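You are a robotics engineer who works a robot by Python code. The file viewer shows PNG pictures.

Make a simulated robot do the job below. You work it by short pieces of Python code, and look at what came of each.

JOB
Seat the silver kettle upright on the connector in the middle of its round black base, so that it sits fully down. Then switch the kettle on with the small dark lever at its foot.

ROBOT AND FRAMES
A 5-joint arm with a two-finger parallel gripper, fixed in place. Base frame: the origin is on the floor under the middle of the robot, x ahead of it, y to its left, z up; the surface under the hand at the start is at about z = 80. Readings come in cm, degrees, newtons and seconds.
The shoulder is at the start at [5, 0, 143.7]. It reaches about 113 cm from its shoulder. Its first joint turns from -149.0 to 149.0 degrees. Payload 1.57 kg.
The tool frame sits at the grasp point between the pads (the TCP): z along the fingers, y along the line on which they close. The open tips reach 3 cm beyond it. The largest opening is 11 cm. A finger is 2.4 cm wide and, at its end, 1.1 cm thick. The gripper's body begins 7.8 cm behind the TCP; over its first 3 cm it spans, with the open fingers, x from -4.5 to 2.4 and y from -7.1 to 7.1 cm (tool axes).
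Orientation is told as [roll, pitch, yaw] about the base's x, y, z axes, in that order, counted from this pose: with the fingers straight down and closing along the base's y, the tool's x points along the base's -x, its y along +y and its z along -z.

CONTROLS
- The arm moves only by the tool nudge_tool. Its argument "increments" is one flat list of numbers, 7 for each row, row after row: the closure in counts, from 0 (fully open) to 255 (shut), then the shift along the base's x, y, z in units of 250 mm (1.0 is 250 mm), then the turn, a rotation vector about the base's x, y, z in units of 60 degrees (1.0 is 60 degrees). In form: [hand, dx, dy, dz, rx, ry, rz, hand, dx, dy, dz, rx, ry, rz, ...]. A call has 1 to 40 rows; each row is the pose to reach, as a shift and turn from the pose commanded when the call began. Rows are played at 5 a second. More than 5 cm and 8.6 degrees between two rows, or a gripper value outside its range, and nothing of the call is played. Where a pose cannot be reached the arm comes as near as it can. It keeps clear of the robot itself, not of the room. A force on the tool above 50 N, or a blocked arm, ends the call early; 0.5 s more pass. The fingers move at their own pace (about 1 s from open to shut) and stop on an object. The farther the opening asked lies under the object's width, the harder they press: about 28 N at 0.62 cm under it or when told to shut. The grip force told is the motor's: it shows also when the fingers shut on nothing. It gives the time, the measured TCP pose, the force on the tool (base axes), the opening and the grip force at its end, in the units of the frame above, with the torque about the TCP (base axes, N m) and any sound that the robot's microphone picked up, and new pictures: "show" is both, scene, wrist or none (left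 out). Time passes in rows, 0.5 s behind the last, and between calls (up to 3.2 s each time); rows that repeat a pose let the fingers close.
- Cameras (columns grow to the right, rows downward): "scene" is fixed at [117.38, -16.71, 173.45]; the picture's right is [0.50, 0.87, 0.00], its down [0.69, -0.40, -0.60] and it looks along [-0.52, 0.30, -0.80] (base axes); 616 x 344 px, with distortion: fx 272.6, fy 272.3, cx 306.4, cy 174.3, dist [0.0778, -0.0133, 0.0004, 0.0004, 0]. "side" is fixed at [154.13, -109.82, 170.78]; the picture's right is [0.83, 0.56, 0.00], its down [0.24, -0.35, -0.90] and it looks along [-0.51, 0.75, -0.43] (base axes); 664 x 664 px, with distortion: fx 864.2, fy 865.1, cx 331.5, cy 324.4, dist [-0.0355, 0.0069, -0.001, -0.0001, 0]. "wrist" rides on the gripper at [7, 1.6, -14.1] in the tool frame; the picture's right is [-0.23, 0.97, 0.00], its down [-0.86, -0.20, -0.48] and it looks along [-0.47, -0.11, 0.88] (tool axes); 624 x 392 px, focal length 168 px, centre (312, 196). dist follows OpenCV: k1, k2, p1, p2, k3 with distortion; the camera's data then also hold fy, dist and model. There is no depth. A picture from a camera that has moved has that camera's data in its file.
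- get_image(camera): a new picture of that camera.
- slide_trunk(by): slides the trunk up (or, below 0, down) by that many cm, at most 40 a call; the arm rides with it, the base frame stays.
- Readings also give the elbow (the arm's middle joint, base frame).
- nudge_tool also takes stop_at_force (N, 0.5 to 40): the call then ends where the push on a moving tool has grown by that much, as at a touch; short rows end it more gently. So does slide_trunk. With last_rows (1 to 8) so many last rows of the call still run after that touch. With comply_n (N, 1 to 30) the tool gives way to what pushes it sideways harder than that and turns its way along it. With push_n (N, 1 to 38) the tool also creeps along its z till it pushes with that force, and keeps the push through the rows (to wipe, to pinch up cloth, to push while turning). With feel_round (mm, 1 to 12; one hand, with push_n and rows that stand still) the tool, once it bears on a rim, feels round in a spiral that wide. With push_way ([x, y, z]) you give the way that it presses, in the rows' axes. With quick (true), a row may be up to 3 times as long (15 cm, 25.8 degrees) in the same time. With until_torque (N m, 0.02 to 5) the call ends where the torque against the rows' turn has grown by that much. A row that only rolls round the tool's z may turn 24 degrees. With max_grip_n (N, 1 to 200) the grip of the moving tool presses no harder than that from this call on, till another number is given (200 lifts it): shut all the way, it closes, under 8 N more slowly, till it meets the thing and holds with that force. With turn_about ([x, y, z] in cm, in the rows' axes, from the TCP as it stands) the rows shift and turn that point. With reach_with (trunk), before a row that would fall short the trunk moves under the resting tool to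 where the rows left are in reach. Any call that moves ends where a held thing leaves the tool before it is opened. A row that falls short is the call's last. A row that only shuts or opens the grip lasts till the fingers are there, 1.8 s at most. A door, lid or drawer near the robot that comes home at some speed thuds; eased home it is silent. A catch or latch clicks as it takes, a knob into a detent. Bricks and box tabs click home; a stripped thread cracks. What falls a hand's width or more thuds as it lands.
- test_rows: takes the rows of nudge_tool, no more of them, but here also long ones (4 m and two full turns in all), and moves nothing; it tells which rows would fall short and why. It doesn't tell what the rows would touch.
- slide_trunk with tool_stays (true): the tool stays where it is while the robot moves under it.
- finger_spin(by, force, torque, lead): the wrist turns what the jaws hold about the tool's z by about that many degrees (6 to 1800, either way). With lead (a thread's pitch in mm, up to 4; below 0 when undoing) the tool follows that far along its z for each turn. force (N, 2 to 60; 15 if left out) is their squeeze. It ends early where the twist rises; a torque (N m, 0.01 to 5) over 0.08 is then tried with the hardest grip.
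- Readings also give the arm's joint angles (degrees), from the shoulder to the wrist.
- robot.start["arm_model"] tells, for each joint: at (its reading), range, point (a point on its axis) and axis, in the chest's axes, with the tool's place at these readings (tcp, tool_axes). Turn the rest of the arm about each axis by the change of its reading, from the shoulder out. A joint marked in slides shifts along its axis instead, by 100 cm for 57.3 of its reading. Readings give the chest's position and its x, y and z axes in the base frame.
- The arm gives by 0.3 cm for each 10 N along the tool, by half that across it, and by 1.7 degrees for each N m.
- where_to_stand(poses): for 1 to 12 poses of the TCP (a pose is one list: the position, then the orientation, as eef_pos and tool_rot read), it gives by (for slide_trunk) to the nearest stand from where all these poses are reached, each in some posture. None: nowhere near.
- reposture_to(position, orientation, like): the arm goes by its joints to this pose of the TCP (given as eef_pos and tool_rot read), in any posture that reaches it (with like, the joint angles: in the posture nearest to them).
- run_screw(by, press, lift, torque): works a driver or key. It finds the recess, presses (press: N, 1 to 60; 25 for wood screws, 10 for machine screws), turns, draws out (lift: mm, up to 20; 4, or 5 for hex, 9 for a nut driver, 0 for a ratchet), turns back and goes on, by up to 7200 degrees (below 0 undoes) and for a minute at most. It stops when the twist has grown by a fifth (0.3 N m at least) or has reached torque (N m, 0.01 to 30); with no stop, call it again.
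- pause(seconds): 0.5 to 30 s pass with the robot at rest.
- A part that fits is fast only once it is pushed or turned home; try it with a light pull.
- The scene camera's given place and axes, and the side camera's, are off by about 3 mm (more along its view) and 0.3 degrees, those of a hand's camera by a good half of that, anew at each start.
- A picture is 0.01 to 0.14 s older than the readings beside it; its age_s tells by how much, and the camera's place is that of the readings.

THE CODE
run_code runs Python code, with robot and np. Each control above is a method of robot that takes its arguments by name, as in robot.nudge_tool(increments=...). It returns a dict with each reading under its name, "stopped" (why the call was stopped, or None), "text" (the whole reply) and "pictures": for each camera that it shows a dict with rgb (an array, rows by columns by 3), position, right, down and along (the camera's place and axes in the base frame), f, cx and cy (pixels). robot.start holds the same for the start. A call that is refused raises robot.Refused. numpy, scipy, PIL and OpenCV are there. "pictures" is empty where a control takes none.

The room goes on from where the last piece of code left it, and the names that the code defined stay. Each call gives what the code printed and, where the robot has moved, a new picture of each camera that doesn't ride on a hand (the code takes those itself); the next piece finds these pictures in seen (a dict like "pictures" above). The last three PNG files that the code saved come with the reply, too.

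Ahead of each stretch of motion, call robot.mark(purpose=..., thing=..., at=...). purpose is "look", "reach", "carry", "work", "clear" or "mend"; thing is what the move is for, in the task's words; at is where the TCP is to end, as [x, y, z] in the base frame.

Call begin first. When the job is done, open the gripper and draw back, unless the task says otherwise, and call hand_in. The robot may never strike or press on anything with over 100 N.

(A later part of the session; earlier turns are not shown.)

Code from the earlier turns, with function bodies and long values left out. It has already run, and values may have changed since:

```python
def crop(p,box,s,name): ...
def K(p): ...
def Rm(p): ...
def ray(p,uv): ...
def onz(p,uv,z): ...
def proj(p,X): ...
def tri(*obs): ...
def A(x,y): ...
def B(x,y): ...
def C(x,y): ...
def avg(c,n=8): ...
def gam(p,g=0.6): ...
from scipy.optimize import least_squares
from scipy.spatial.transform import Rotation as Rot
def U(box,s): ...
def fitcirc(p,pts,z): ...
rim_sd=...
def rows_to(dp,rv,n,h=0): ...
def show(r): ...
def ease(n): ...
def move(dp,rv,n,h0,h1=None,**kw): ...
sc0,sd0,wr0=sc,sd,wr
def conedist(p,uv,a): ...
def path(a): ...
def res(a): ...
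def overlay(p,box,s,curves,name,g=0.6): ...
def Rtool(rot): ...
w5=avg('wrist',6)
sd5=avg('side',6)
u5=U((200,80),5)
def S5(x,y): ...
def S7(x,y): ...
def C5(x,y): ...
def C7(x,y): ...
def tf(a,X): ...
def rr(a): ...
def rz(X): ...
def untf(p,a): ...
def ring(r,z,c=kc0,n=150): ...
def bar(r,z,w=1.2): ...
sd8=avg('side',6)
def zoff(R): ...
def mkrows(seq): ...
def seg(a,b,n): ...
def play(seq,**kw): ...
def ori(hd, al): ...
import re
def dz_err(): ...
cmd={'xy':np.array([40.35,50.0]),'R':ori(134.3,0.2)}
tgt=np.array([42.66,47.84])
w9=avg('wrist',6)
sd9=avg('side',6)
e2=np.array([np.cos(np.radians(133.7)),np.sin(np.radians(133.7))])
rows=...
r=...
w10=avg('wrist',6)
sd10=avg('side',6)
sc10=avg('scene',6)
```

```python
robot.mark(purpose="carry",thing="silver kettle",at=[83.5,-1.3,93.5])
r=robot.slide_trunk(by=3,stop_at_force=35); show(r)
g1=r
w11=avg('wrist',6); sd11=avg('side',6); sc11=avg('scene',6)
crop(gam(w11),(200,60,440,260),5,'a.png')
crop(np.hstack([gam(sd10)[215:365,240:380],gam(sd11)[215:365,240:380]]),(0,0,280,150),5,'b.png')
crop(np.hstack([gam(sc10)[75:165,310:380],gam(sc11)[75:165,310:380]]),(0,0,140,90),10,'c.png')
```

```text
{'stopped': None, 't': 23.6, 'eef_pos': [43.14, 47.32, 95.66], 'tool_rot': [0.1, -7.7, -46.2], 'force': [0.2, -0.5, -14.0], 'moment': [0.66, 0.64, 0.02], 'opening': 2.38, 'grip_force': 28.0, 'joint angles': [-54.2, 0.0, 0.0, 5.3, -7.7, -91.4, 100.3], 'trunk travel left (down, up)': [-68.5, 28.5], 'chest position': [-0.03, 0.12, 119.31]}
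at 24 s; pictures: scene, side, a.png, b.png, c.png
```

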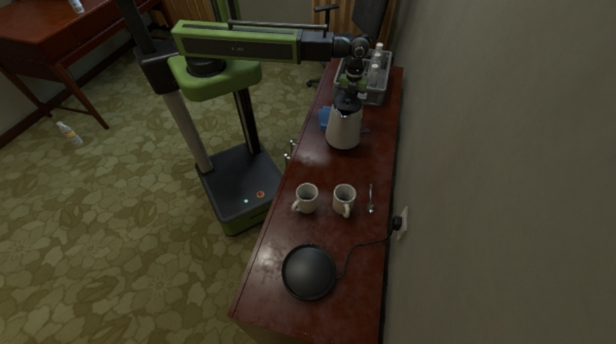

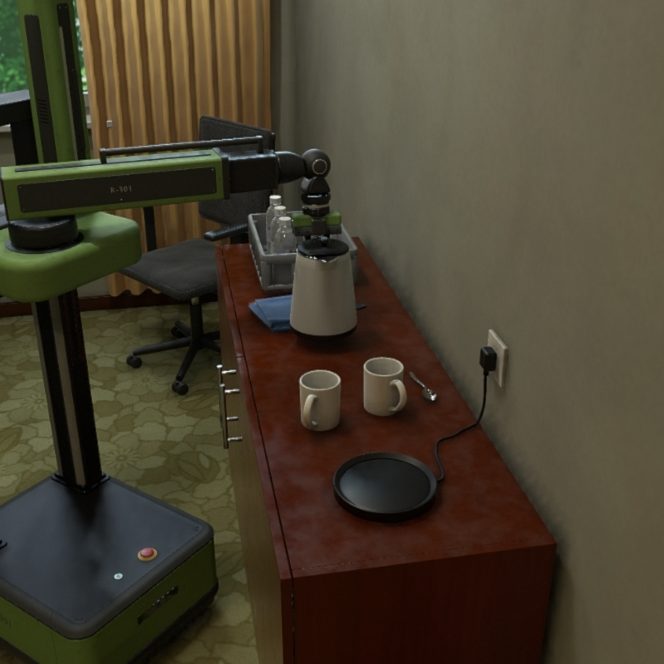

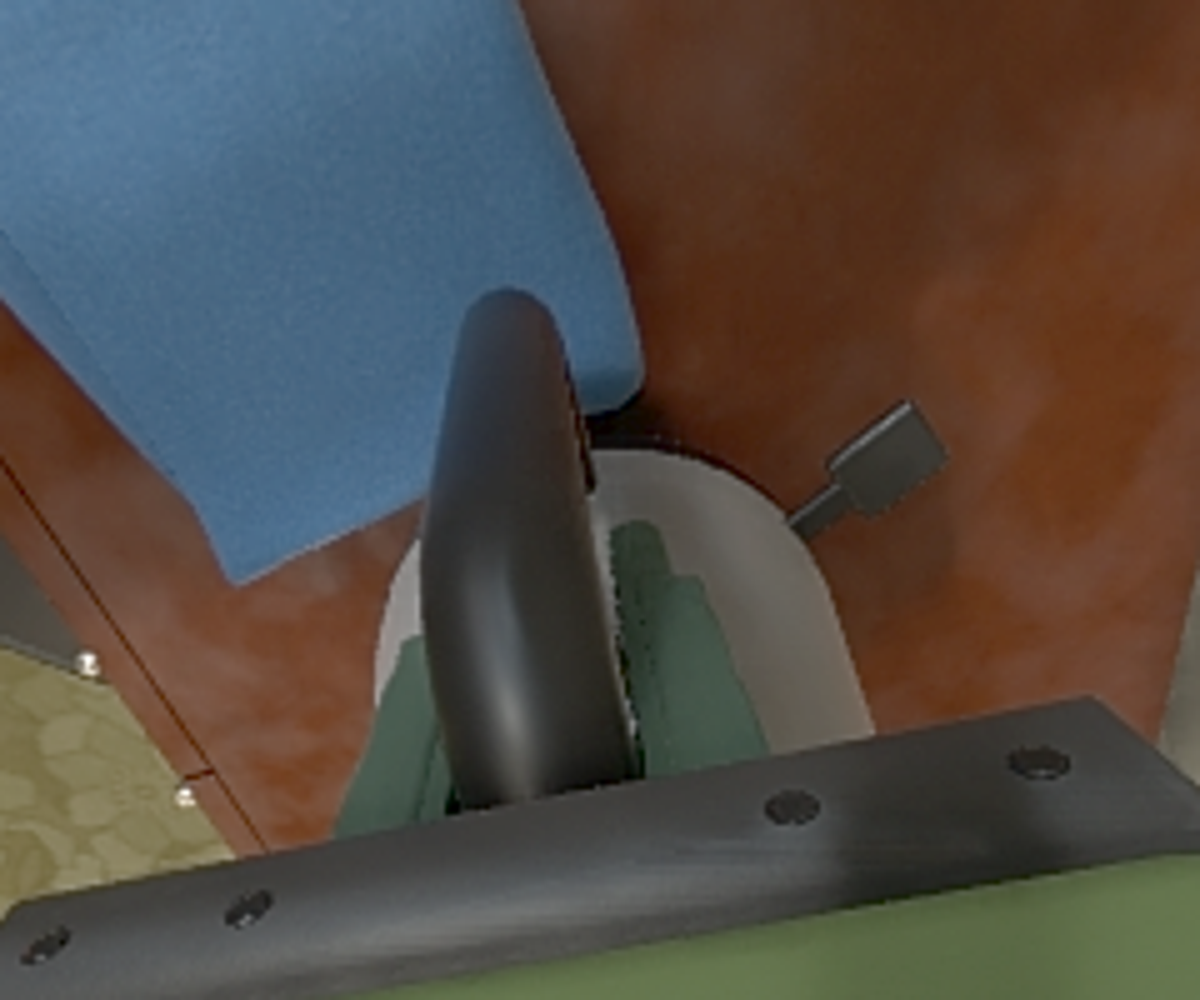

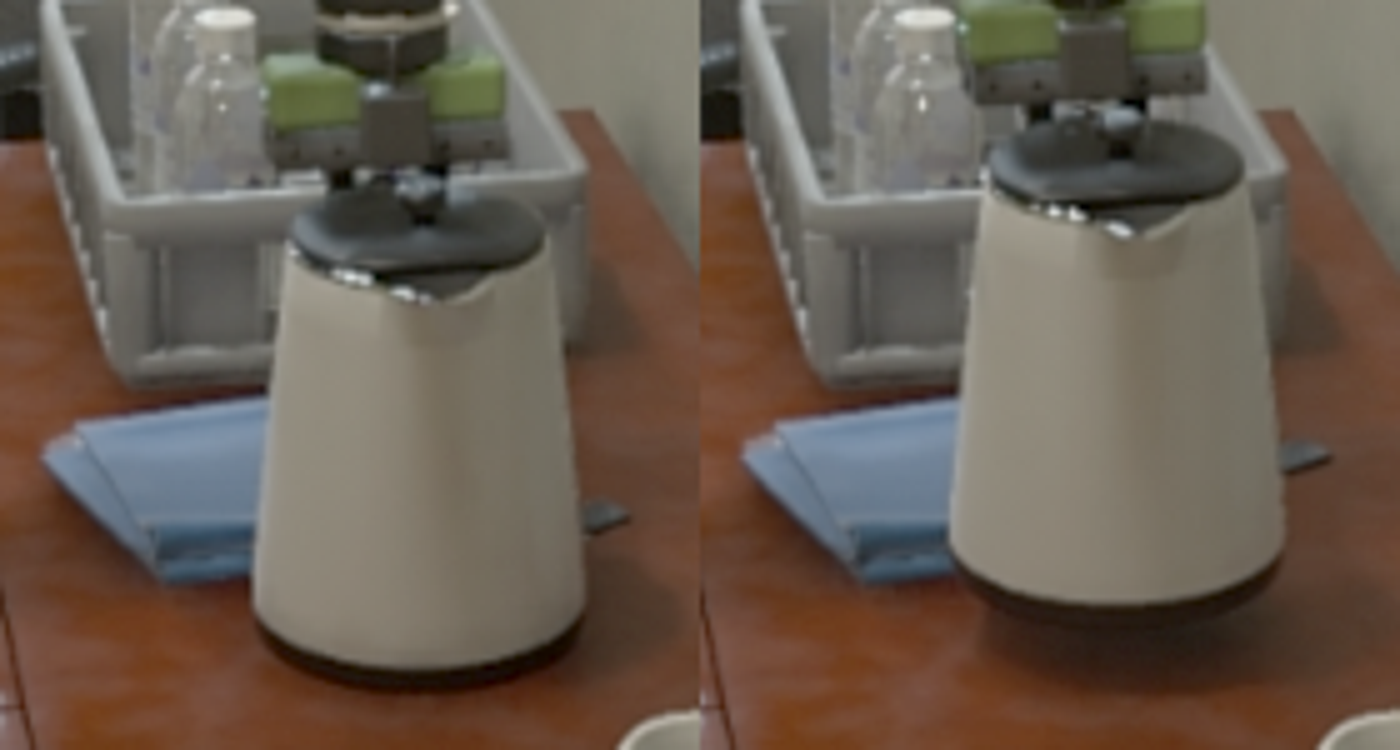

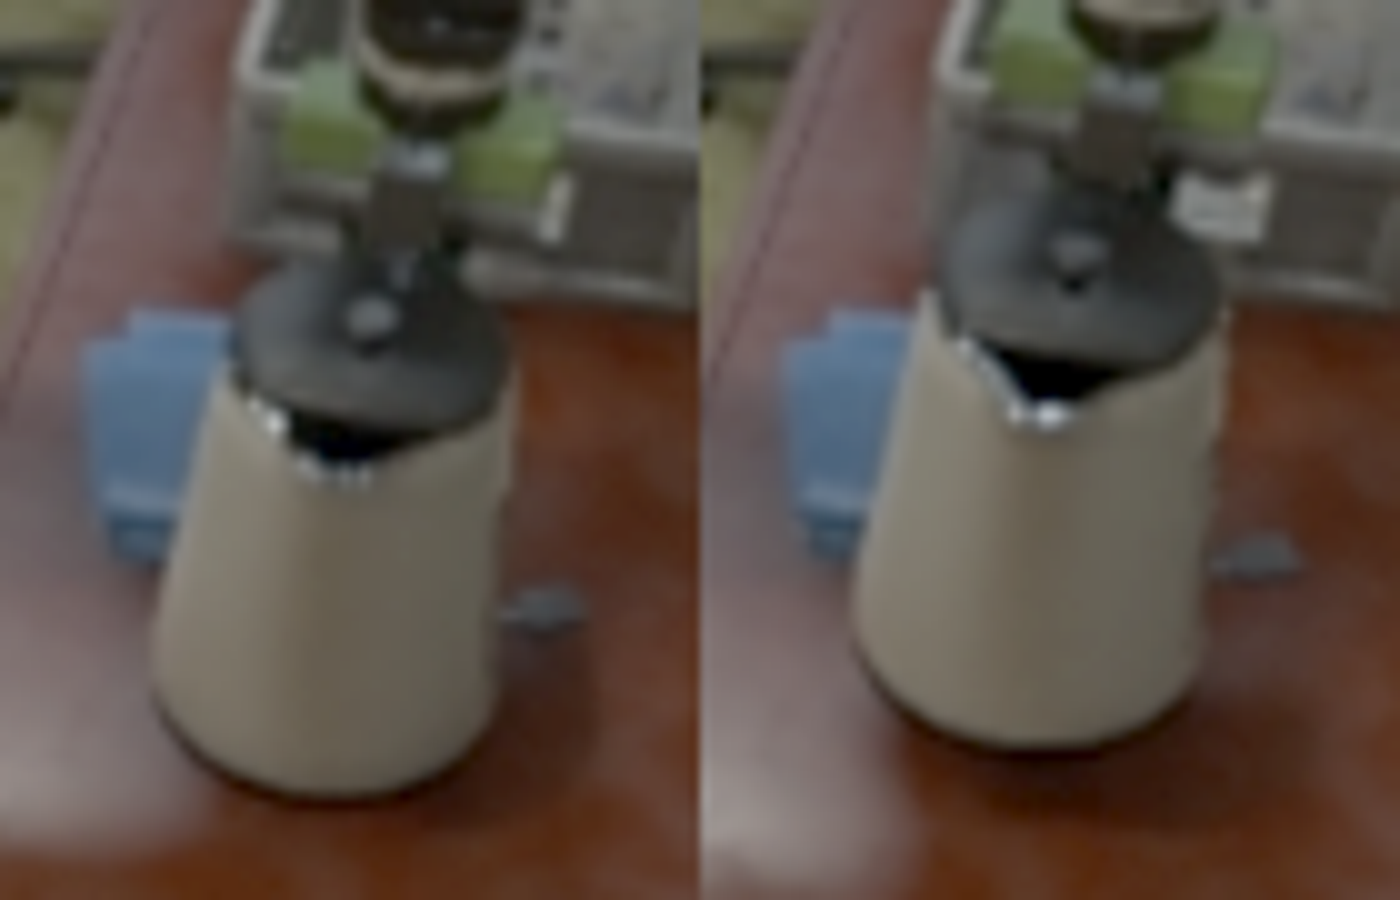

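```python
def dirv(d): return np.array([np.cos(np.radians(d)),np.sin(np.radians(d))])
ub=U((270,232),10); uwb=U((262,175),12)
rim_sc=[ub(*q) for q in [(115,400),(140,280),(215,180),(310,125),(400,115),(510,145),(600,220),(650,320),(660,420),(640,520),(580,610),(490,672),(390,688),(290,665),(200,605),(140,515)]]
rim_wr=[uwb(*q) for q in [(128,370),(150,270),(215,190),(300,143),(400,125),(500,140),(600,190),(670,265),(700,370),(685,480),(150,470),(205,545)]]
for z in (81.5,82,82.5): print(z,fitcirc(sc0,rim_sc,z),fitcirc(wr0,rim_wr,z),fitcirc(sd0,rim_sd,z))
BC=np.array([91.4,-1.4]); HD=168
tgt=BC+8.1*dirv(HD)
robot.mark(purpose="carry",thing="silver kettle",at=[float(tgt[0]),float(tgt[1]),93.3])
r=robot.slide_trunk(by=9.3); show(r)
w12=avg('wrist',3)
d=np.abs(w12['rgb'][135:200,285:312].astype(float)-w11['rgb'][135:200,285:312]).mean(); print('handle diff',d)
cmd={'xy':np.array([43.2,47.35]),'R':ori(133.7,8)}
if r['stopped'] is None and r['force'][2]<-12 and d<4:
    r=play(seg((255,cmd['xy'],cmd['R']),(255,tgt,ori(HD,8)),24))
g2=r
w13=avg('wrist',6); sd13=avg('side',6); sc13=avg('scene',6)
crop(gam(w13),(200,60,440,260),5,'a.png')
crop(gam(sd13),(305,300,465,530),5,'b.png')
crop(gam(sc13),(260,210,360,320),9,'c.png')
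```

```text
81.5 (array([91.84, -1.14,  9.15]), np.float64(0.17)) (array([91.62, -2.01,  8.99]), np.float64(0.18)) (array([91.17, -1.06,  9.13]), np.float64(0.19))
82 (array([91.98, -1.23,  9.1 ]), np.float64(0.17)) (array([91.32, -1.88,  8.9 ]), np.float64(0.18)) (array([91.53, -1.67,  9.08]), np.float64(0.19))
82.5 (array([92.12, -1.31,  9.05]), np.float64(0.17)) (array([91.02, -1.76,  8.82]), np.float64(0.18)) (array([91.88, -2.28,  9.03]), np.float64(0.19))
{'stopped': None, 't': 25.2, 'eef_pos': [43.2, 47.44, 104.92], 'tool_rot': [0.1, -7.7, -46.2], 'force': [0.1, 0.0, -13.9], 'moment': [0.64, 0.62, -0.02], 'opening': 2.38, 'grip_force': 28.2, 'joint angles': [-54.1, 0.0, 0.0, 5.3, -7.7, -91.3, 100.2], 'trunk travel left (down, up)': [-77.8, 19.2], 'chest position': [-0.01, 0.14, 128.54]}
handle diff 2.230769230769231
{'stopped': None, 't': 30.6, 'eef_pos': [83.48, 0.25, 104.92], 'tool_rot': [-0.3, -7.6, -11.6], 'force': [0.1, 0.8, -14.1], 'moment': [0.18, 0.87, -0.02], 'opening': 2.38, 'grip_force': 28.2, 'joint angles': [-0.8, 0.0, 0.0, 13.4, -1.9, -82.6, 12.7], "joints allow a turn about the tool's z of": [160.0, -180.0], 'trunk travel left (down, up)': [-77.8, 19.2], 'chest position': [0.21, 0.03, 128.54]}
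at 31 s; pictures: scene, side, a.png, b.png, c.png
```

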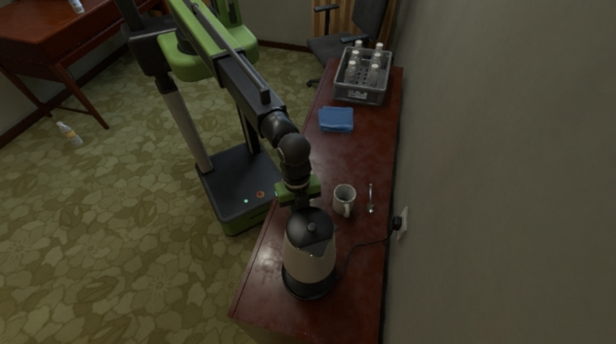

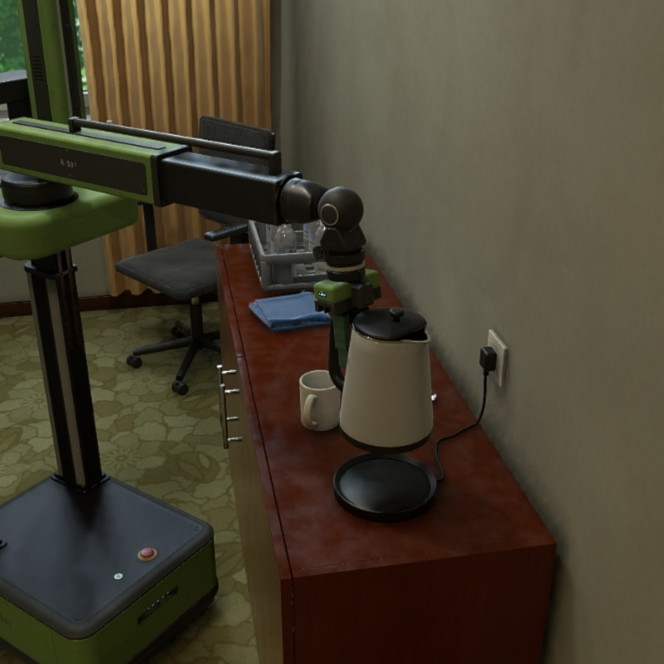

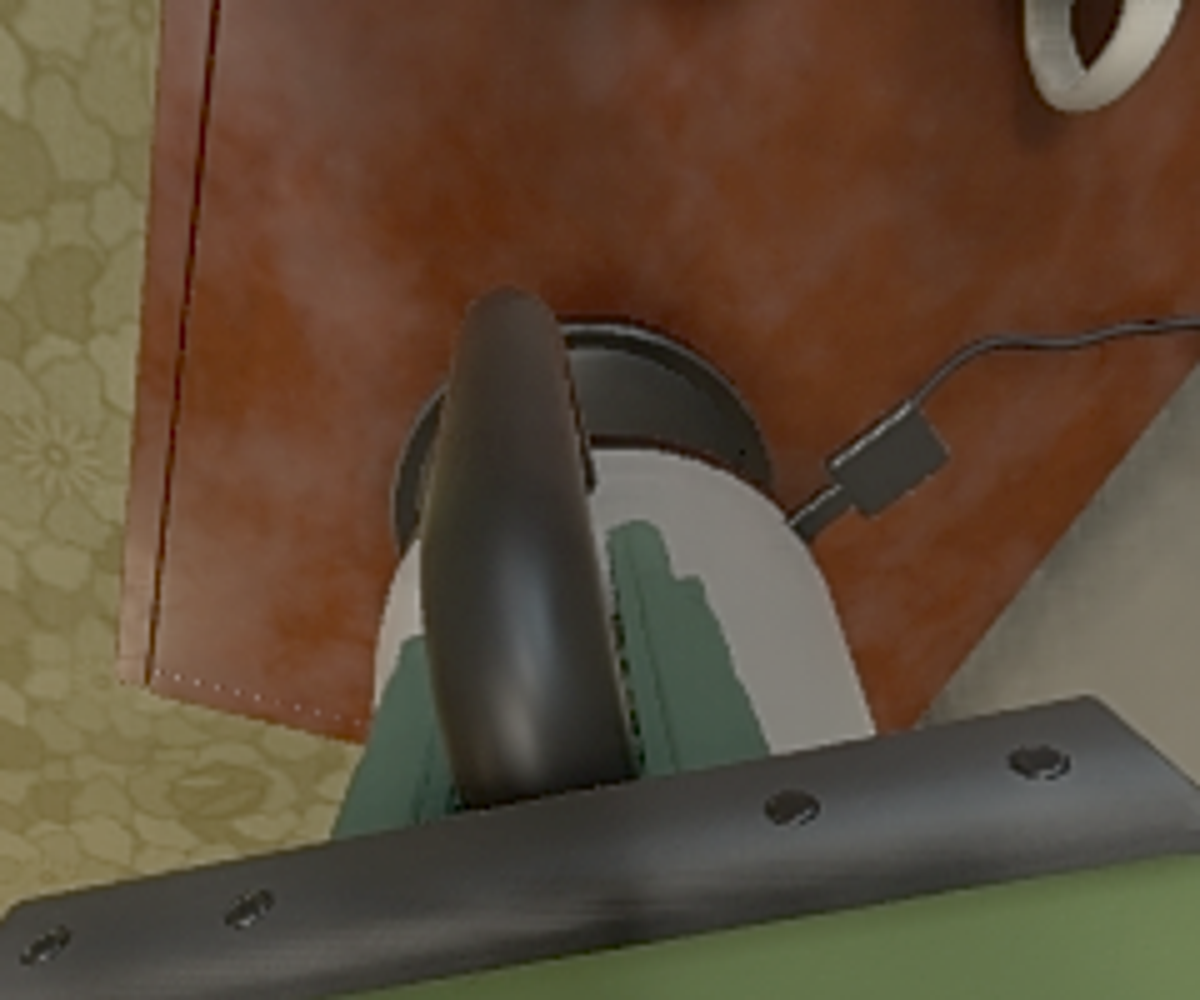

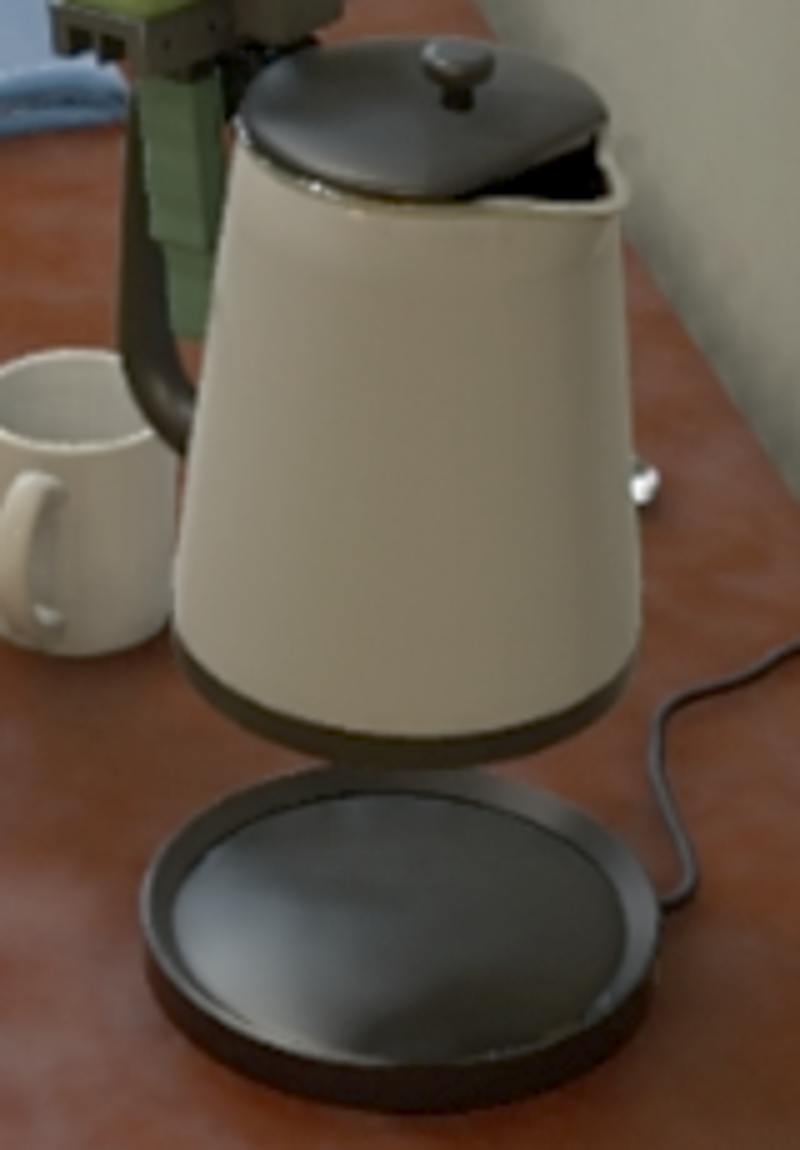

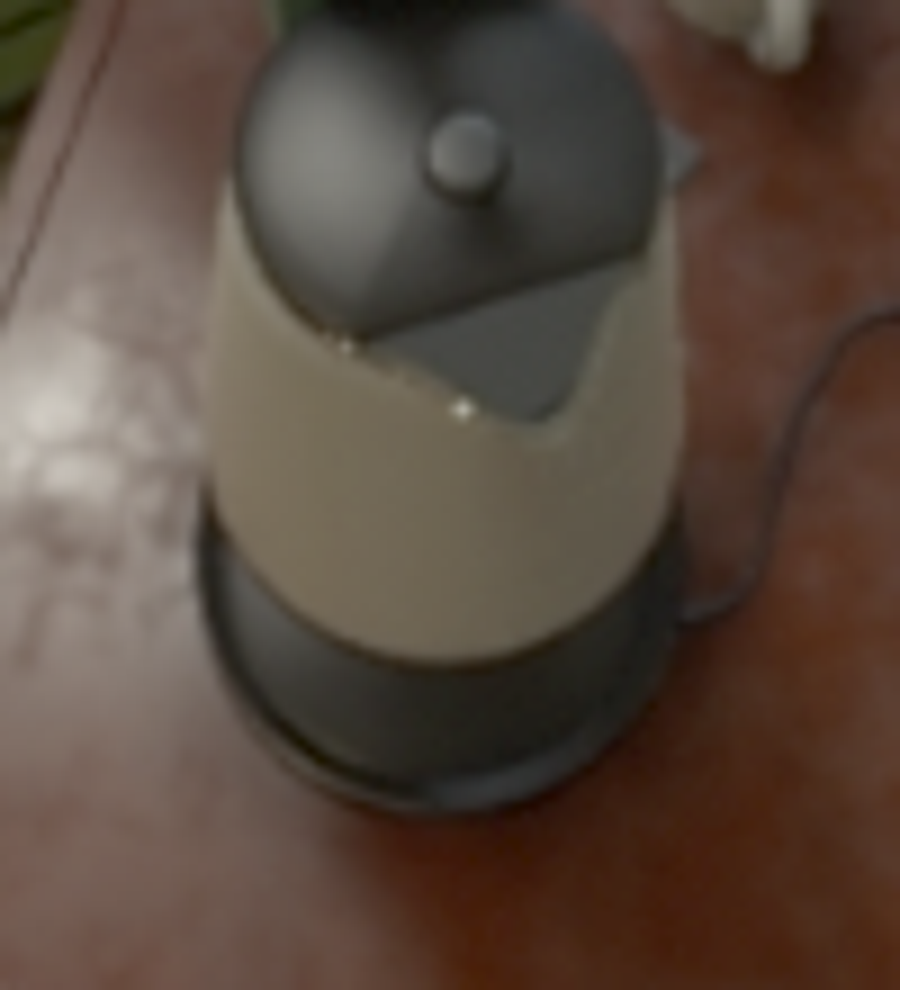

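```python
uA=U((200,60),5);uB=U((305,300),5);uC=U((260,210),9)
sil=[(sd13,uB(*q)) for q in [(233,160),(222,240),(196,420),(186,490),(175,590),(622,240),(627,330),(632,430),(640,580)]]
sil+=[(sc13,uC(*q)) for q in [(222,210),(212,300),(203,400),(677,230),(683,320),(686,400)]]
sil+=[(w13,uA(*q)) for q in [(835,610),(855,670),(875,730),(374,690)]]
botr=[(sd13,uB(*q)) for q in [(180,645),(220,688),(300,724),(400,738),(500,731),(580,700),(630,655)]]
botr+=[(sc13,uC(*q)) for q in [(222,520),(270,592),(350,645),(440,660),(530,643),(610,592),(665,510)]]
botr+=[(w13,uA(*q)) for q in [(600,448),(660,450),(720,468),(770,502),(808,548),(415,545),(390,590)]]
topr=[(sd13,uB(*q)) for q in [(236,130),(255,165),(300,193),(360,208)]]+[(sc13,uC(*q)) for q in [(232,160),(245,250),(295,320),(662,160),(645,75),(600,15),(270,45)]]
def kframe(a): return np.array(a[:3]),Rot.from_rotvec(np.radians([a[3],a[4],0]))
def kres(a,sil,botr,topr):
    c,R=kframe(a); rb,rt,h=a[5:8]; o=[]
    def loc(p,q):
        O,v=ray(p,q); return R.inv().apply(O-c),R.inv().apply(v)
    for p,q in sil:
        O,v=loc(p,q); zs=np.linspace(-2,22,1500); X=O+np.outer((zs-O[2])/v[2],v); o.append(np.min(np.linalg.norm(X[:,:2],axis=1)-(rb+(rt-rb)*zs/h)))
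    for S,z,rad in((botr,0,rb),(topr,h,rt)):
        for p,q in S:
            O,v=loc(p,q); X=O+v*(z-O[2])/v[2]; o.append((np.linalg.norm(X[:2])-rad)*0.8)
    return np.array(o)
f=least_squares(kres,[91.4,-1.4,94,0,0,7.9,6,18],args=(sil,botr,topr)); print(f.x.round(2),f.fun.round(2))
rim_w13=[uA(*q) for q in [(400,545),(392,500),(402,450),(440,392),(570,325),(620,325),(680,345),(730,385),(762,435),(775,485)]]
for z in (81.5,82,82.5): print(z,fitcirc(w13,rim_w13,z))
def cres(a,S): return np.array([np.linalg.norm(onz(p,q,a[2])[:2]-a[:2])-a[3] for p,q in S])
S=[(w13,q) for q in rim_w13]+[(sc0,q) for q in rim_sc]+[(sd0,q) for q in rim_sd]
fb=least_squares(cres,[91.4,-1.4,82,9],args=(S,)); print(fb.x.round(2),fb.fun.round(2))
for p in (sd13,sc13,w13): print(fitcirc(p,[q for pp,q in botr if pp is p],f.x[2]))
```

```text
[91.46 -1.36 93.56 -2.14 -1.29  7.86  6.17 17.61] [ 0.01  0.06  0.23  0.29  0.27 -0.12 -0.11 -0.13 -0.13 -0.18 -0.19 -0.29
  0.25  0.45  0.58 -0.09 -0.23 -0.35  0.14  0.2   0.21  0.19  0.05 -0.04
 -0.29 -0.27 -0.21 -0.12 -0.03 -0.02  0.05  0.15  0.26 -0.15 -0.13 -0.11
 -0.12 -0.07 -0.05  0.01  0.02 -0.07  0.04  0.01 -0.21 -0.01  0.13 -0.14
  0.06  0.18 -0.09]
81.5 (array([91.8 , -1.72,  8.95]), np.float64(0.09))
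82 (array([91.57, -1.65,  8.83]), np.float64(0.08))
82.5 (array([91.34, -1.58,  8.7 ]), np.float64(0.08))
[91.78 -1.52 82.01  9.05] [-0.11  0.08  0.07 -0.06 -0.07 -0.07 -0.16 -0.3  -0.37 -0.36 -0.38 -0.34
 -0.21  0.05  0.14  0.25  0.29  0.27  0.24  0.35  0.35  0.36  0.17 -0.05
 -0.2  -0.35  0.34  0.14  0.16  0.27  0.21  0.1  -0.28 -0.45 -0.35 -0.29
 -0.11  0.08  0.13  0.16  0.17  0.16]
(array([90.9 , -1.11,  7.93]), np.float64(0.05))
(array([91.44, -1.  ,  7.96]), np.float64(0.05))
(array([91.48, -1.42,  7.82]), np.float64(0.03))
at 31 s; pictures: none, as the robot has not moved
```

```python
def shifted(p,d):
    q=dict(p); q['position']=np.array(p['position'])+d[0]*np.array(p['right'])+d[1]*np.array(p['down']); return q
def jres(a):
    m={id(sd13):shifted(sd13,a[12:14]),id(sd0):shifted(sd0,a[12:14]),id(sc13):shifted(sc13,a[14:16]),id(sc0):shifted(sc0,a[14:16])}
    g=lambda L:[(m.get(id(p),p),q) for p,q in L]
    return np.r_[kres(a[:8],g(sil),g(botr),g(topr)),cres(a[8:12],g(S)),a[12:16]*0.15]
j=least_squares(jres,np.r_[f.x,fb.x,0,0,0,0]); print(j.x.round(2),np.std(j.fun).round(3)); print(j.fun.round(2))
a=j.x; c,R=kframe(a)
def kring(rad,z): return R.apply(ring(rad,z,np.zeros(3)))+c
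cur=[kring(a[5],0),kring(a[6],a[7]),ring(a[11],a[10],a[8:10])]
overlay(shifted(sd13,a[12:14]),(305,300,465,530),5,cur,'a.png')
overlay(shifted(sc13,a[14:16]),(260,200,360,320),9,cur,'b.png')
overlay(w13,(200,60,440,260),5,cur,'c.png')
```

```text
[91.61 -1.48 93.48 -0.34  0.12  7.94  6.1  17.84 91.97 -1.75 81.67  9.08
  0.3   0.45 -0.44  0.4 ] 0.092
[-0.15 -0.13 -0.05 -0.02 -0.09  0.03  0.03  0.01  0.    0.05  0.07  0.02
  0.02  0.1   0.11  0.04  0.01 -0.01  0.04  0.05  0.11  0.1  -0.01 -0.02
 -0.14 -0.1   0.05  0.09  0.07 -0.02 -0.06 -0.07 -0.06 -0.02  0.01  0.01
 -0.03 -0.03 -0.06 -0.04 -0.08 -0.03  0.08  0.02 -0.06 -0.02 -0.02 -0.24
  0.03  0.21  0.17 -0.21  0.    0.03 -0.04  0.07  0.11  0.05 -0.07 -0.13
 -0.13 -0.07 -0.06 -0.02  0.12  0.09  0.06  0.   -0.07 -0.11  0.05  0.13
  0.24  0.16  0.05  0.   -0.07  0.04 -0.13 -0.05  0.13  0.18  0.17 -0.12
 -0.23 -0.12 -0.1   0.    0.11  0.08  0.03 -0.04 -0.12  0.04  0.07 -0.07
  0.06]
at 31 s; pictures: a.png, b.png, c.png
```

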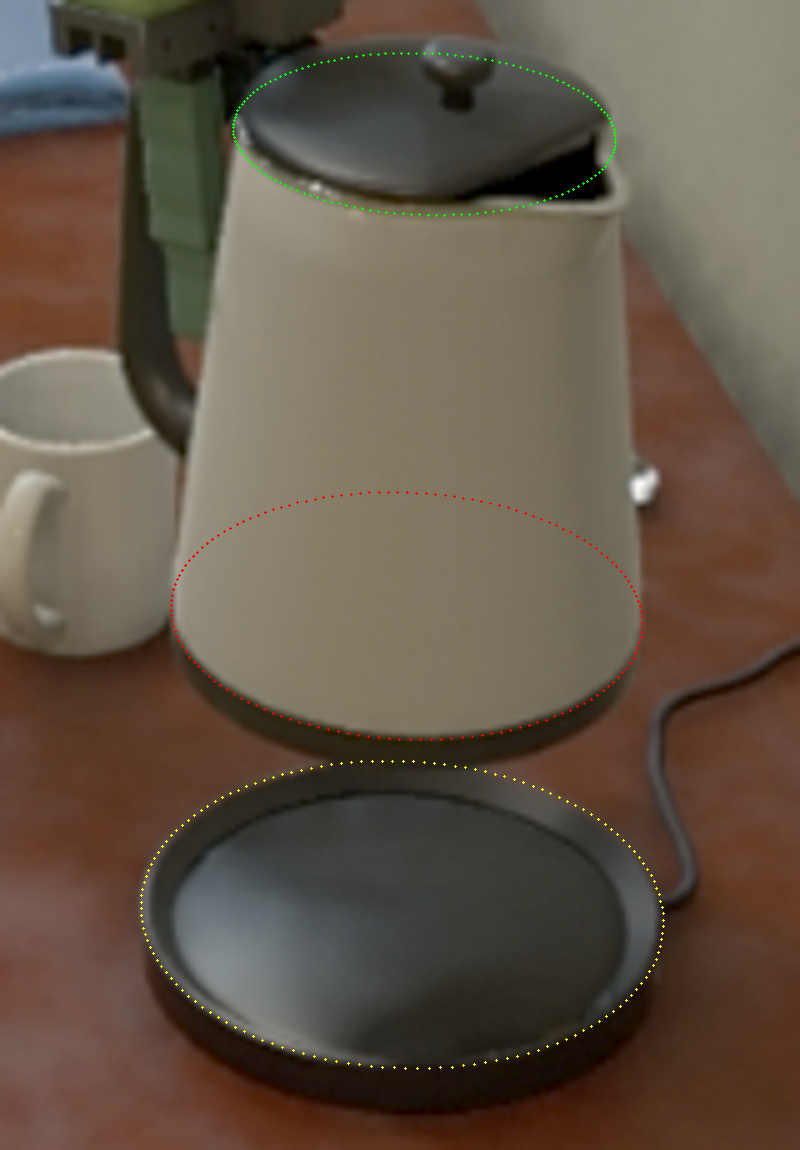

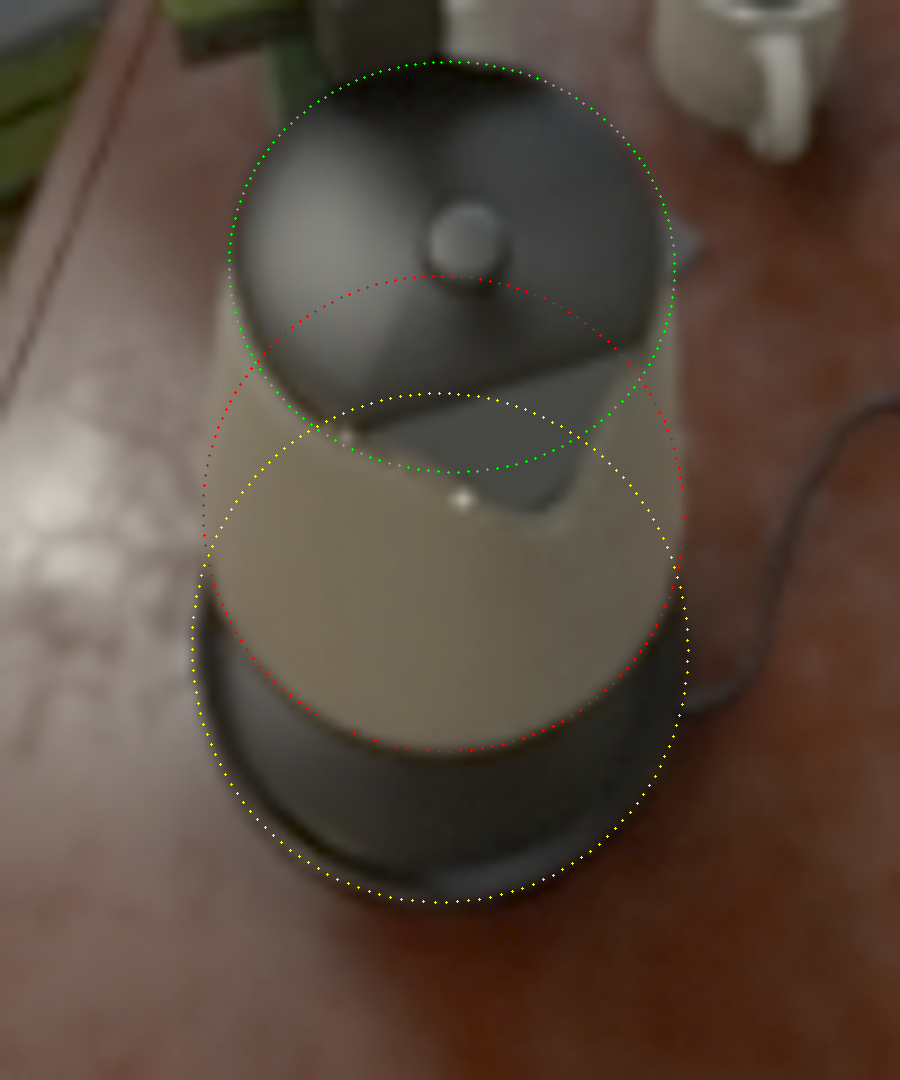

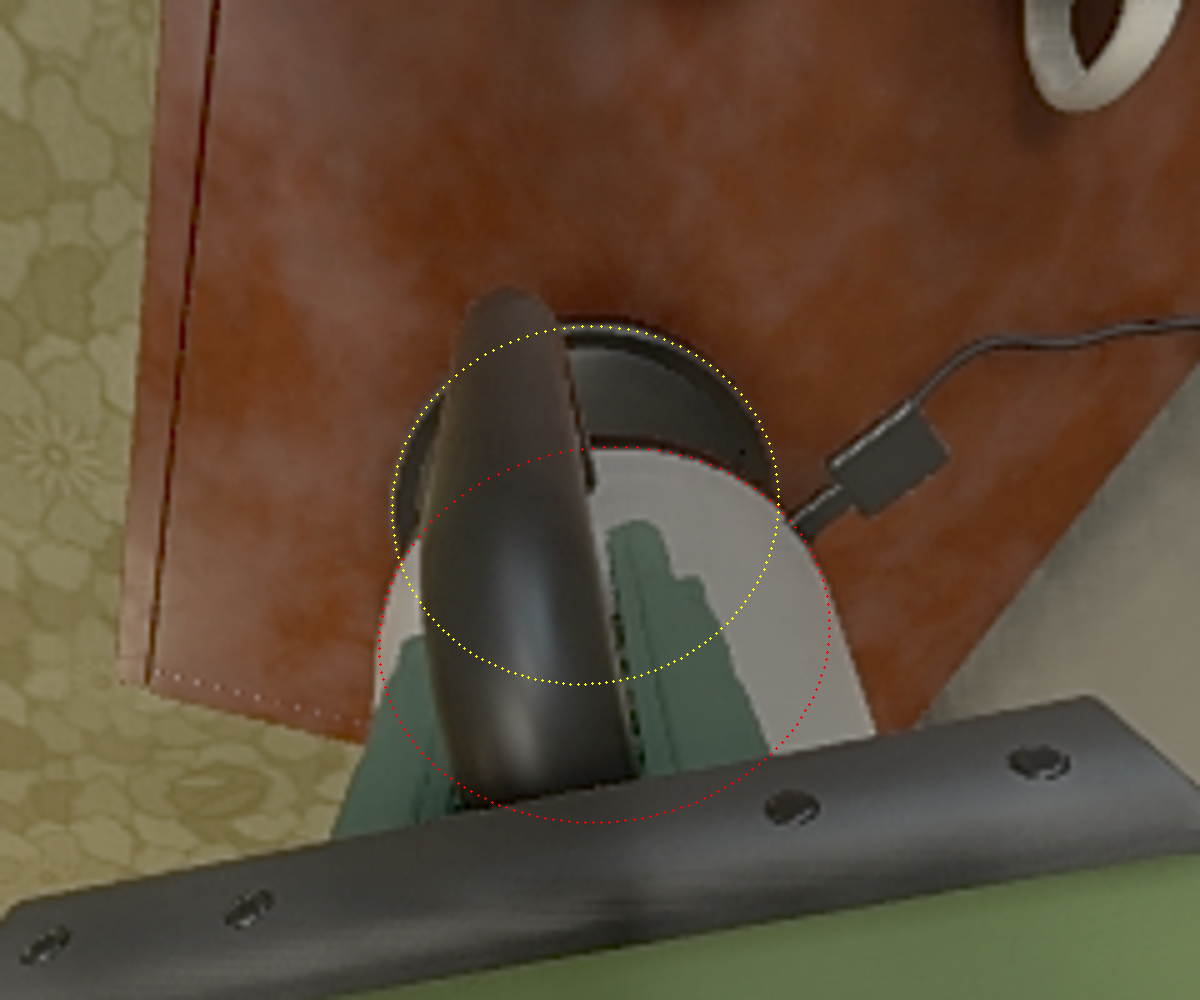

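```python
r=robot.slide_trunk(by=-9.4); show(r)
w14=avg('wrist',6); sd14=avg('side',6); sc14=avg('scene',8)
crop(gam(w14,.5),(260,120,390,230),9,'a.png')
crop(gam(sd14,.5),(325,430,450,530),9,'b.png')
crop(gam(sc14,.5),(270,222,350,312),10,'c.png')
```

```text
{'stopped': None, 't': 32.1, 'eef_pos': [83.55, 0.24, 95.45], 'tool_rot': [-0.1, -7.6, -12.0], 'force': [0.0, 0.0, -13.8], 'moment': [0.2, 0.88, 0.04], 'opening': 2.38, 'grip_force': 28.0, 'joint angles': [-0.8, 0.0, 0.0, 13.4, -1.8, -82.5, 13.0], 'trunk travel left (down, up)': [-68.4, 28.6], 'chest position': [0.12, 0.04, 119.08]}
at 32 s; pictures: scene, side, a.png, b.png, c.png
```

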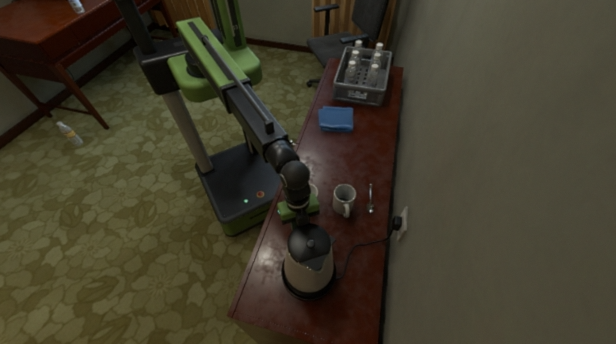

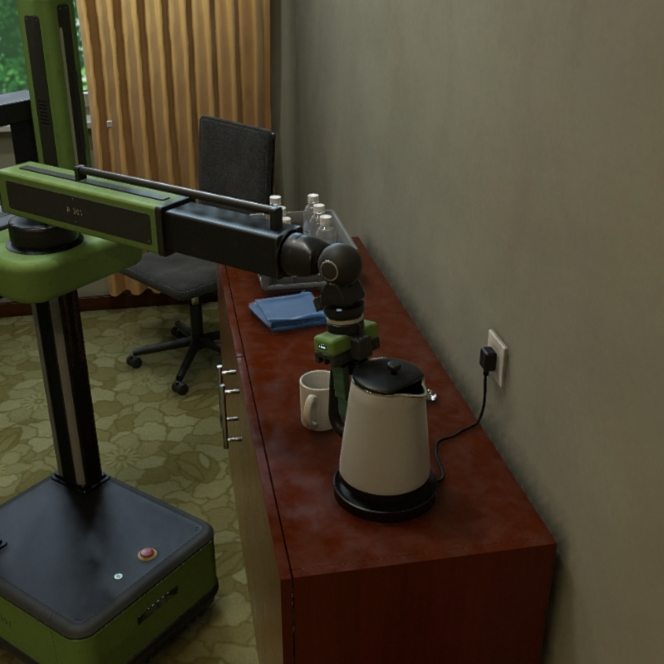

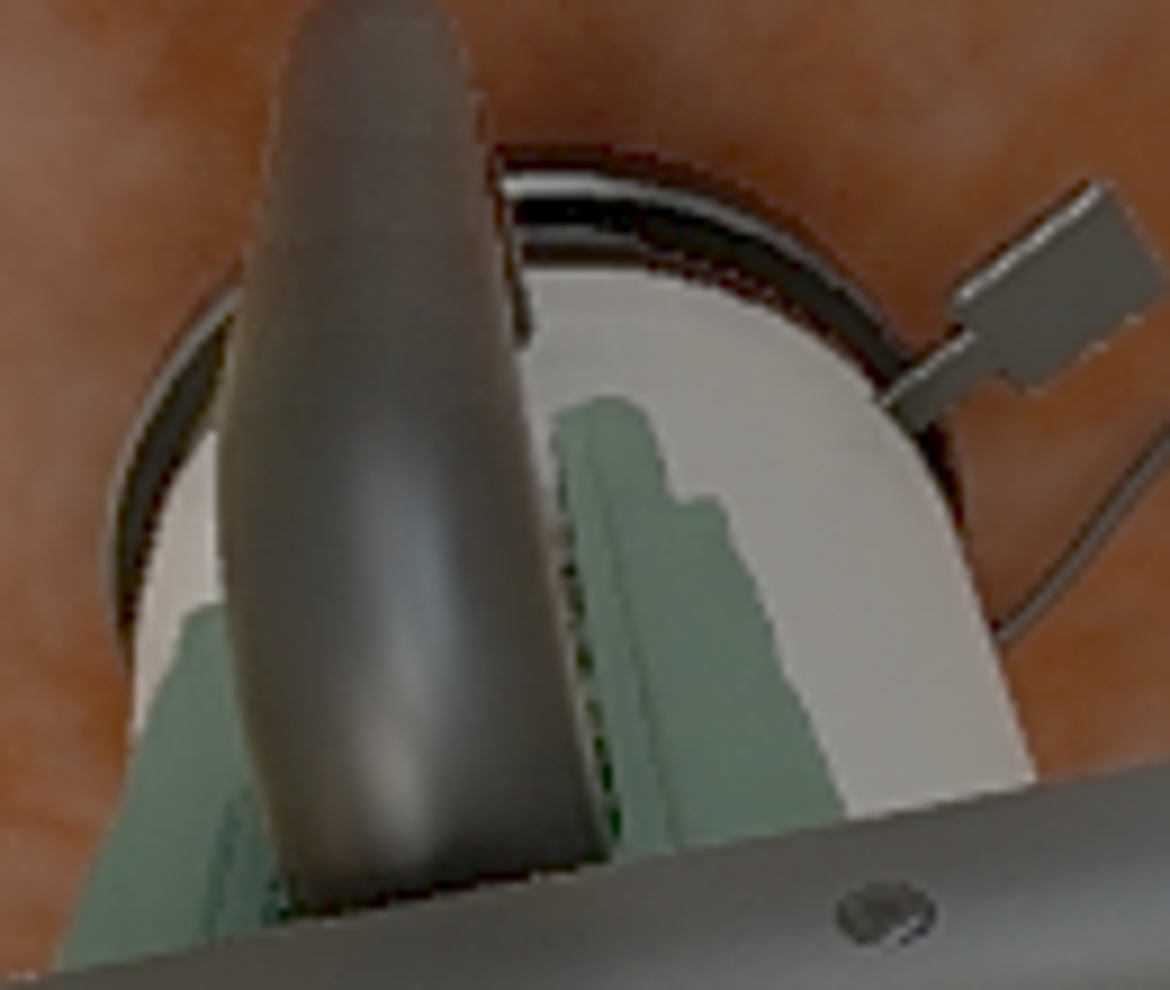

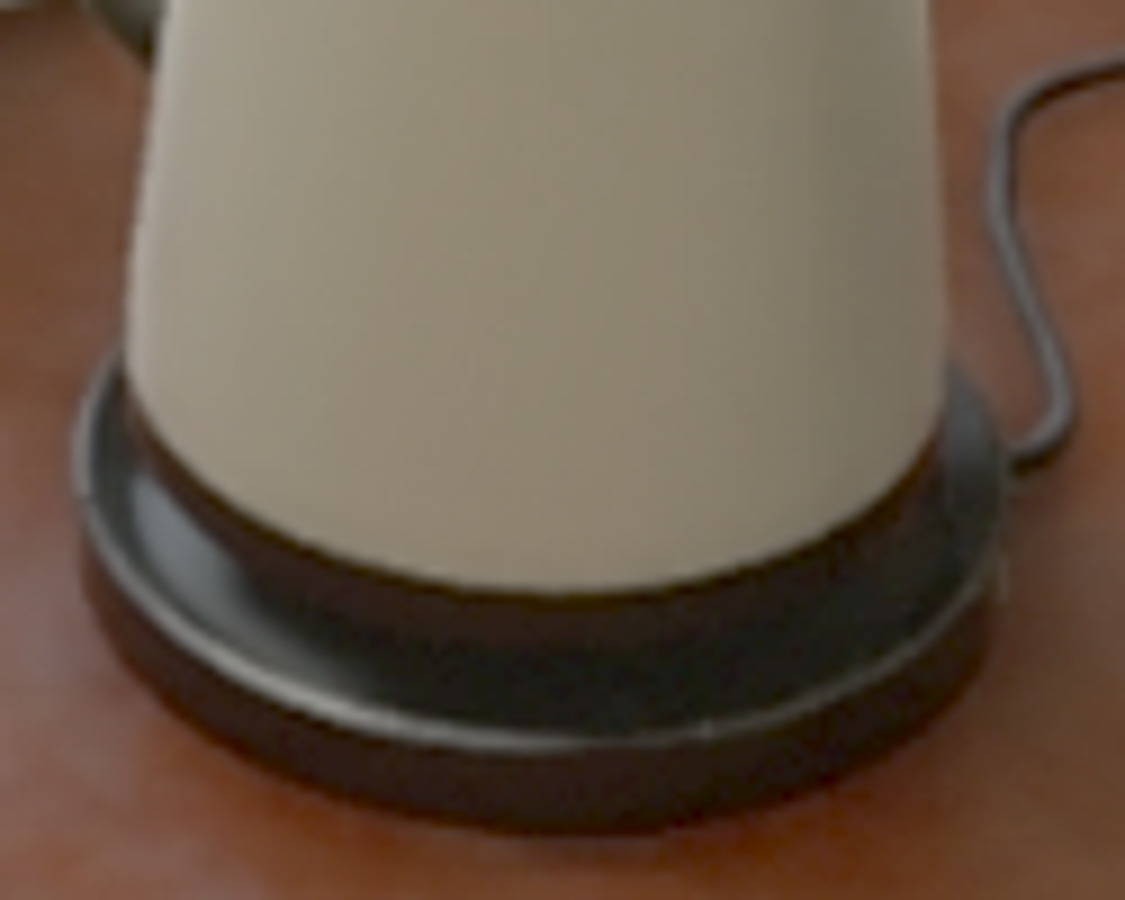

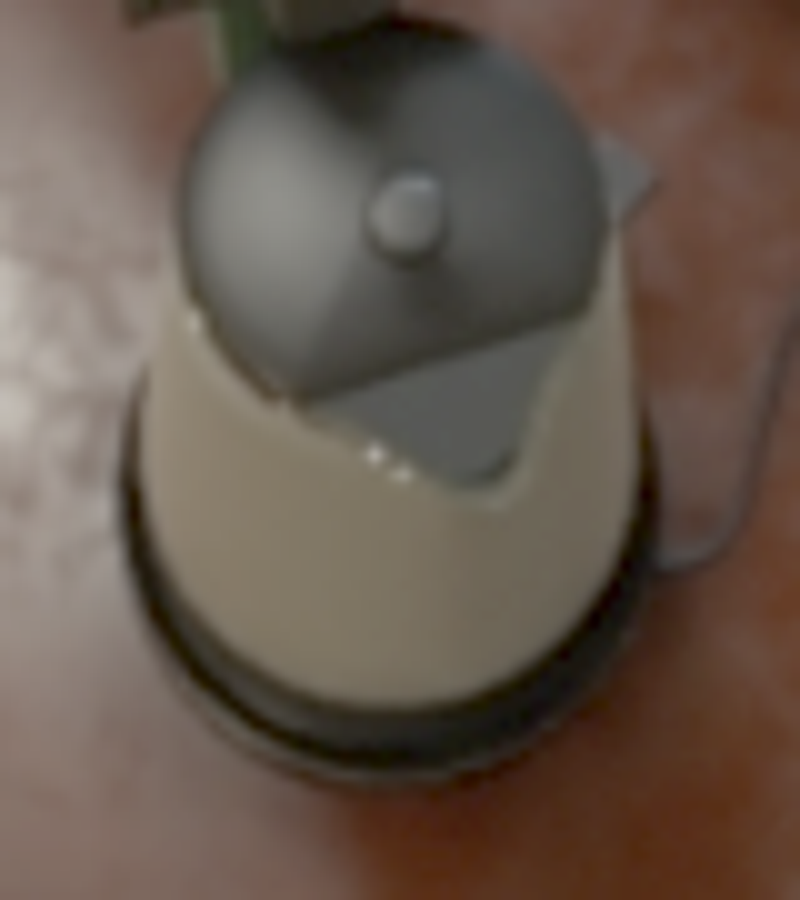

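```python
vA=U((260,120),9);vB=U((325,430),9);vC=U((270,222),10)
rimw=[vA(*q) for q in [(125,660),(105,570),(118,470),(165,365),(235,280),(505,172),(600,172),(700,198),(790,250),(865,320),(950,460)]]
botw=[vA(*q) for q in [(140,590),(165,505),(205,440),(540,266),(620,267),(720,290),(810,345),(875,405),(930,480)]]
bots=[vB(*q) for q in [(124,370),(150,440),(230,510),(330,560),(440,587),(560,594),(680,580),(790,545),(880,490),(930,435),(946,380)]]
botc=[vC(*q) for q in [(139,470),(155,550),(210,635),(300,692),(390,708),(480,690),(570,630),(625,545),(642,460)]]
for zr,zk in ((81.7,84.0),(82,84.3),(81.8,84.3)):
  print(zr,zk)
  for p,pr,rim,bot in ((w14,w14,rimw,botw),(sd14,sd0,rim_sd,bots),(sc14,sc0,rim_sc,botc)):
    a1=fitcirc(pr,rim,zr)[0];a2=fitcirc(p,bot,zk)[0]; print('  ',a1,a2,(a1-a2).round(2))
```

```text
81.7 84.0
   [91.77 -1.88  8.84] [91.81 -1.69  7.96] [-0.04 -0.19  0.88]
   [91.31 -1.31  9.11] [90.78 -0.98  8.  ] [ 0.53 -0.33  1.11]
   [91.89 -1.18  9.13] [91.28 -0.85  8.22] [ 0.61 -0.33  0.91]
82 84.3
   [91.58 -1.82  8.74] [91.61 -1.62  7.86] [-0.03 -0.2   0.88]
   [91.53 -1.67  9.08] [90.99 -1.35  7.97] [ 0.54 -0.32  1.11]
   [91.98 -1.23  9.1 ] [91.37 -0.9   8.19] [ 0.61 -0.33  0.91]
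81.8 84.3
   [91.71 -1.86  8.81] [91.61 -1.62  7.86] [ 0.1  -0.24  0.95]
   [91.38 -1.43  9.1 ] [90.99 -1.35  7.97] [ 0.39 -0.08  1.13]
   [91.92 -1.19  9.12] [91.37 -0.9   8.19] [ 0.55 -0.29  0.93]
at 32 s; pictures: none, as the robot has not moved
```

```python
robot.mark(purpose="carry",thing="silver kettle",at=[83.85,0.0,93.3])
r=play(seg((255,cmd['xy'],cmd['R']),(255,cmd['xy']+[0.3,-0.25],cmd['R']),2))
r=robot.slide_trunk(by=-2.8,stop_at_force=14); show(r); print(r['text'])
w15=avg('wrist',6); sd15=avg('side',6); sc15=avg('scene',8)
crop(gam(w15,.5),(260,120,390,230),9,'a.png')
crop(gam(sd15,.5),(325,430,450,530),9,'b.png')
crop(gam(sc15,.5),(270,222,350,312),10,'c.png')
```

```text
{'stopped': None, 't': 33.0, 'eef_pos': [83.73, -0.03, 95.51], 'tool_rot': [-0.2, -7.6, -12.0], 'force': [0.0, -0.1, -13.2], 'moment': [0.18, 0.92, 0.03], 'opening': 2.38, 'grip_force': 28.1, 'joint angles': [-0.6, 0.0, 0.0, 13.5, -1.9, -82.5, 12.8], "joints allow a turn about the tool's z of": [160.0, -180.0], 'trunk travel left (down, up)': [-68.4, 28.6], 'chest position': [0.1, 0.04, 119.12]}
{'stopped': 'the force on the tool changed by as much as was asked; the commanded pose is now the measured one', 't': 34.8, 'eef_pos': [83.71, -0.13, 94.22], 'tool_rot': [0.1, -8.0, -12.1], 'force': [1.0, -1.2, -13.7], 'moment': [0.21, 0.93, 0.0], 'opening': 2.38, 'grip_force': 28.3, 'joint angles': [-0.5, 0.0, 0.0, 13.4, -1.8, -82.1, 12.8], 'trunk travel left (down, up)': [-67.1, 29.9], 'chest position': [0.13, 0.05, 117.78]}
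t: 34.8
eef_pos: [83.71, -0.13, 94.22]
tool_rot: [0.1, -8.0, -12.1]
force: [1.0, -1.2, -13.7]
moment: [0.21, 0.93, 0.0]
opening: 2.38
grip_force: 28.3
joint angles: [-0.5, 0.0, 0.0, 13.4, -1.8, -82.1, 12.8]
elbow: [70.46, 0.59, 117.82]
trunk travel left (down, up): [-67.1, 29.9]
chest position: [0.13, 0.05, 117.78]
chest axes: [[1.0, 0.0, -0.0014], [0.0, 1.0, 0.0001], [0.0014, -0.0001, 1.0]]
stopped: the force on the tool changed by as much as was asked; the commanded pose is now the measured one
at 35 s; pictures: scene, side, a.png, b.png, c.png
```

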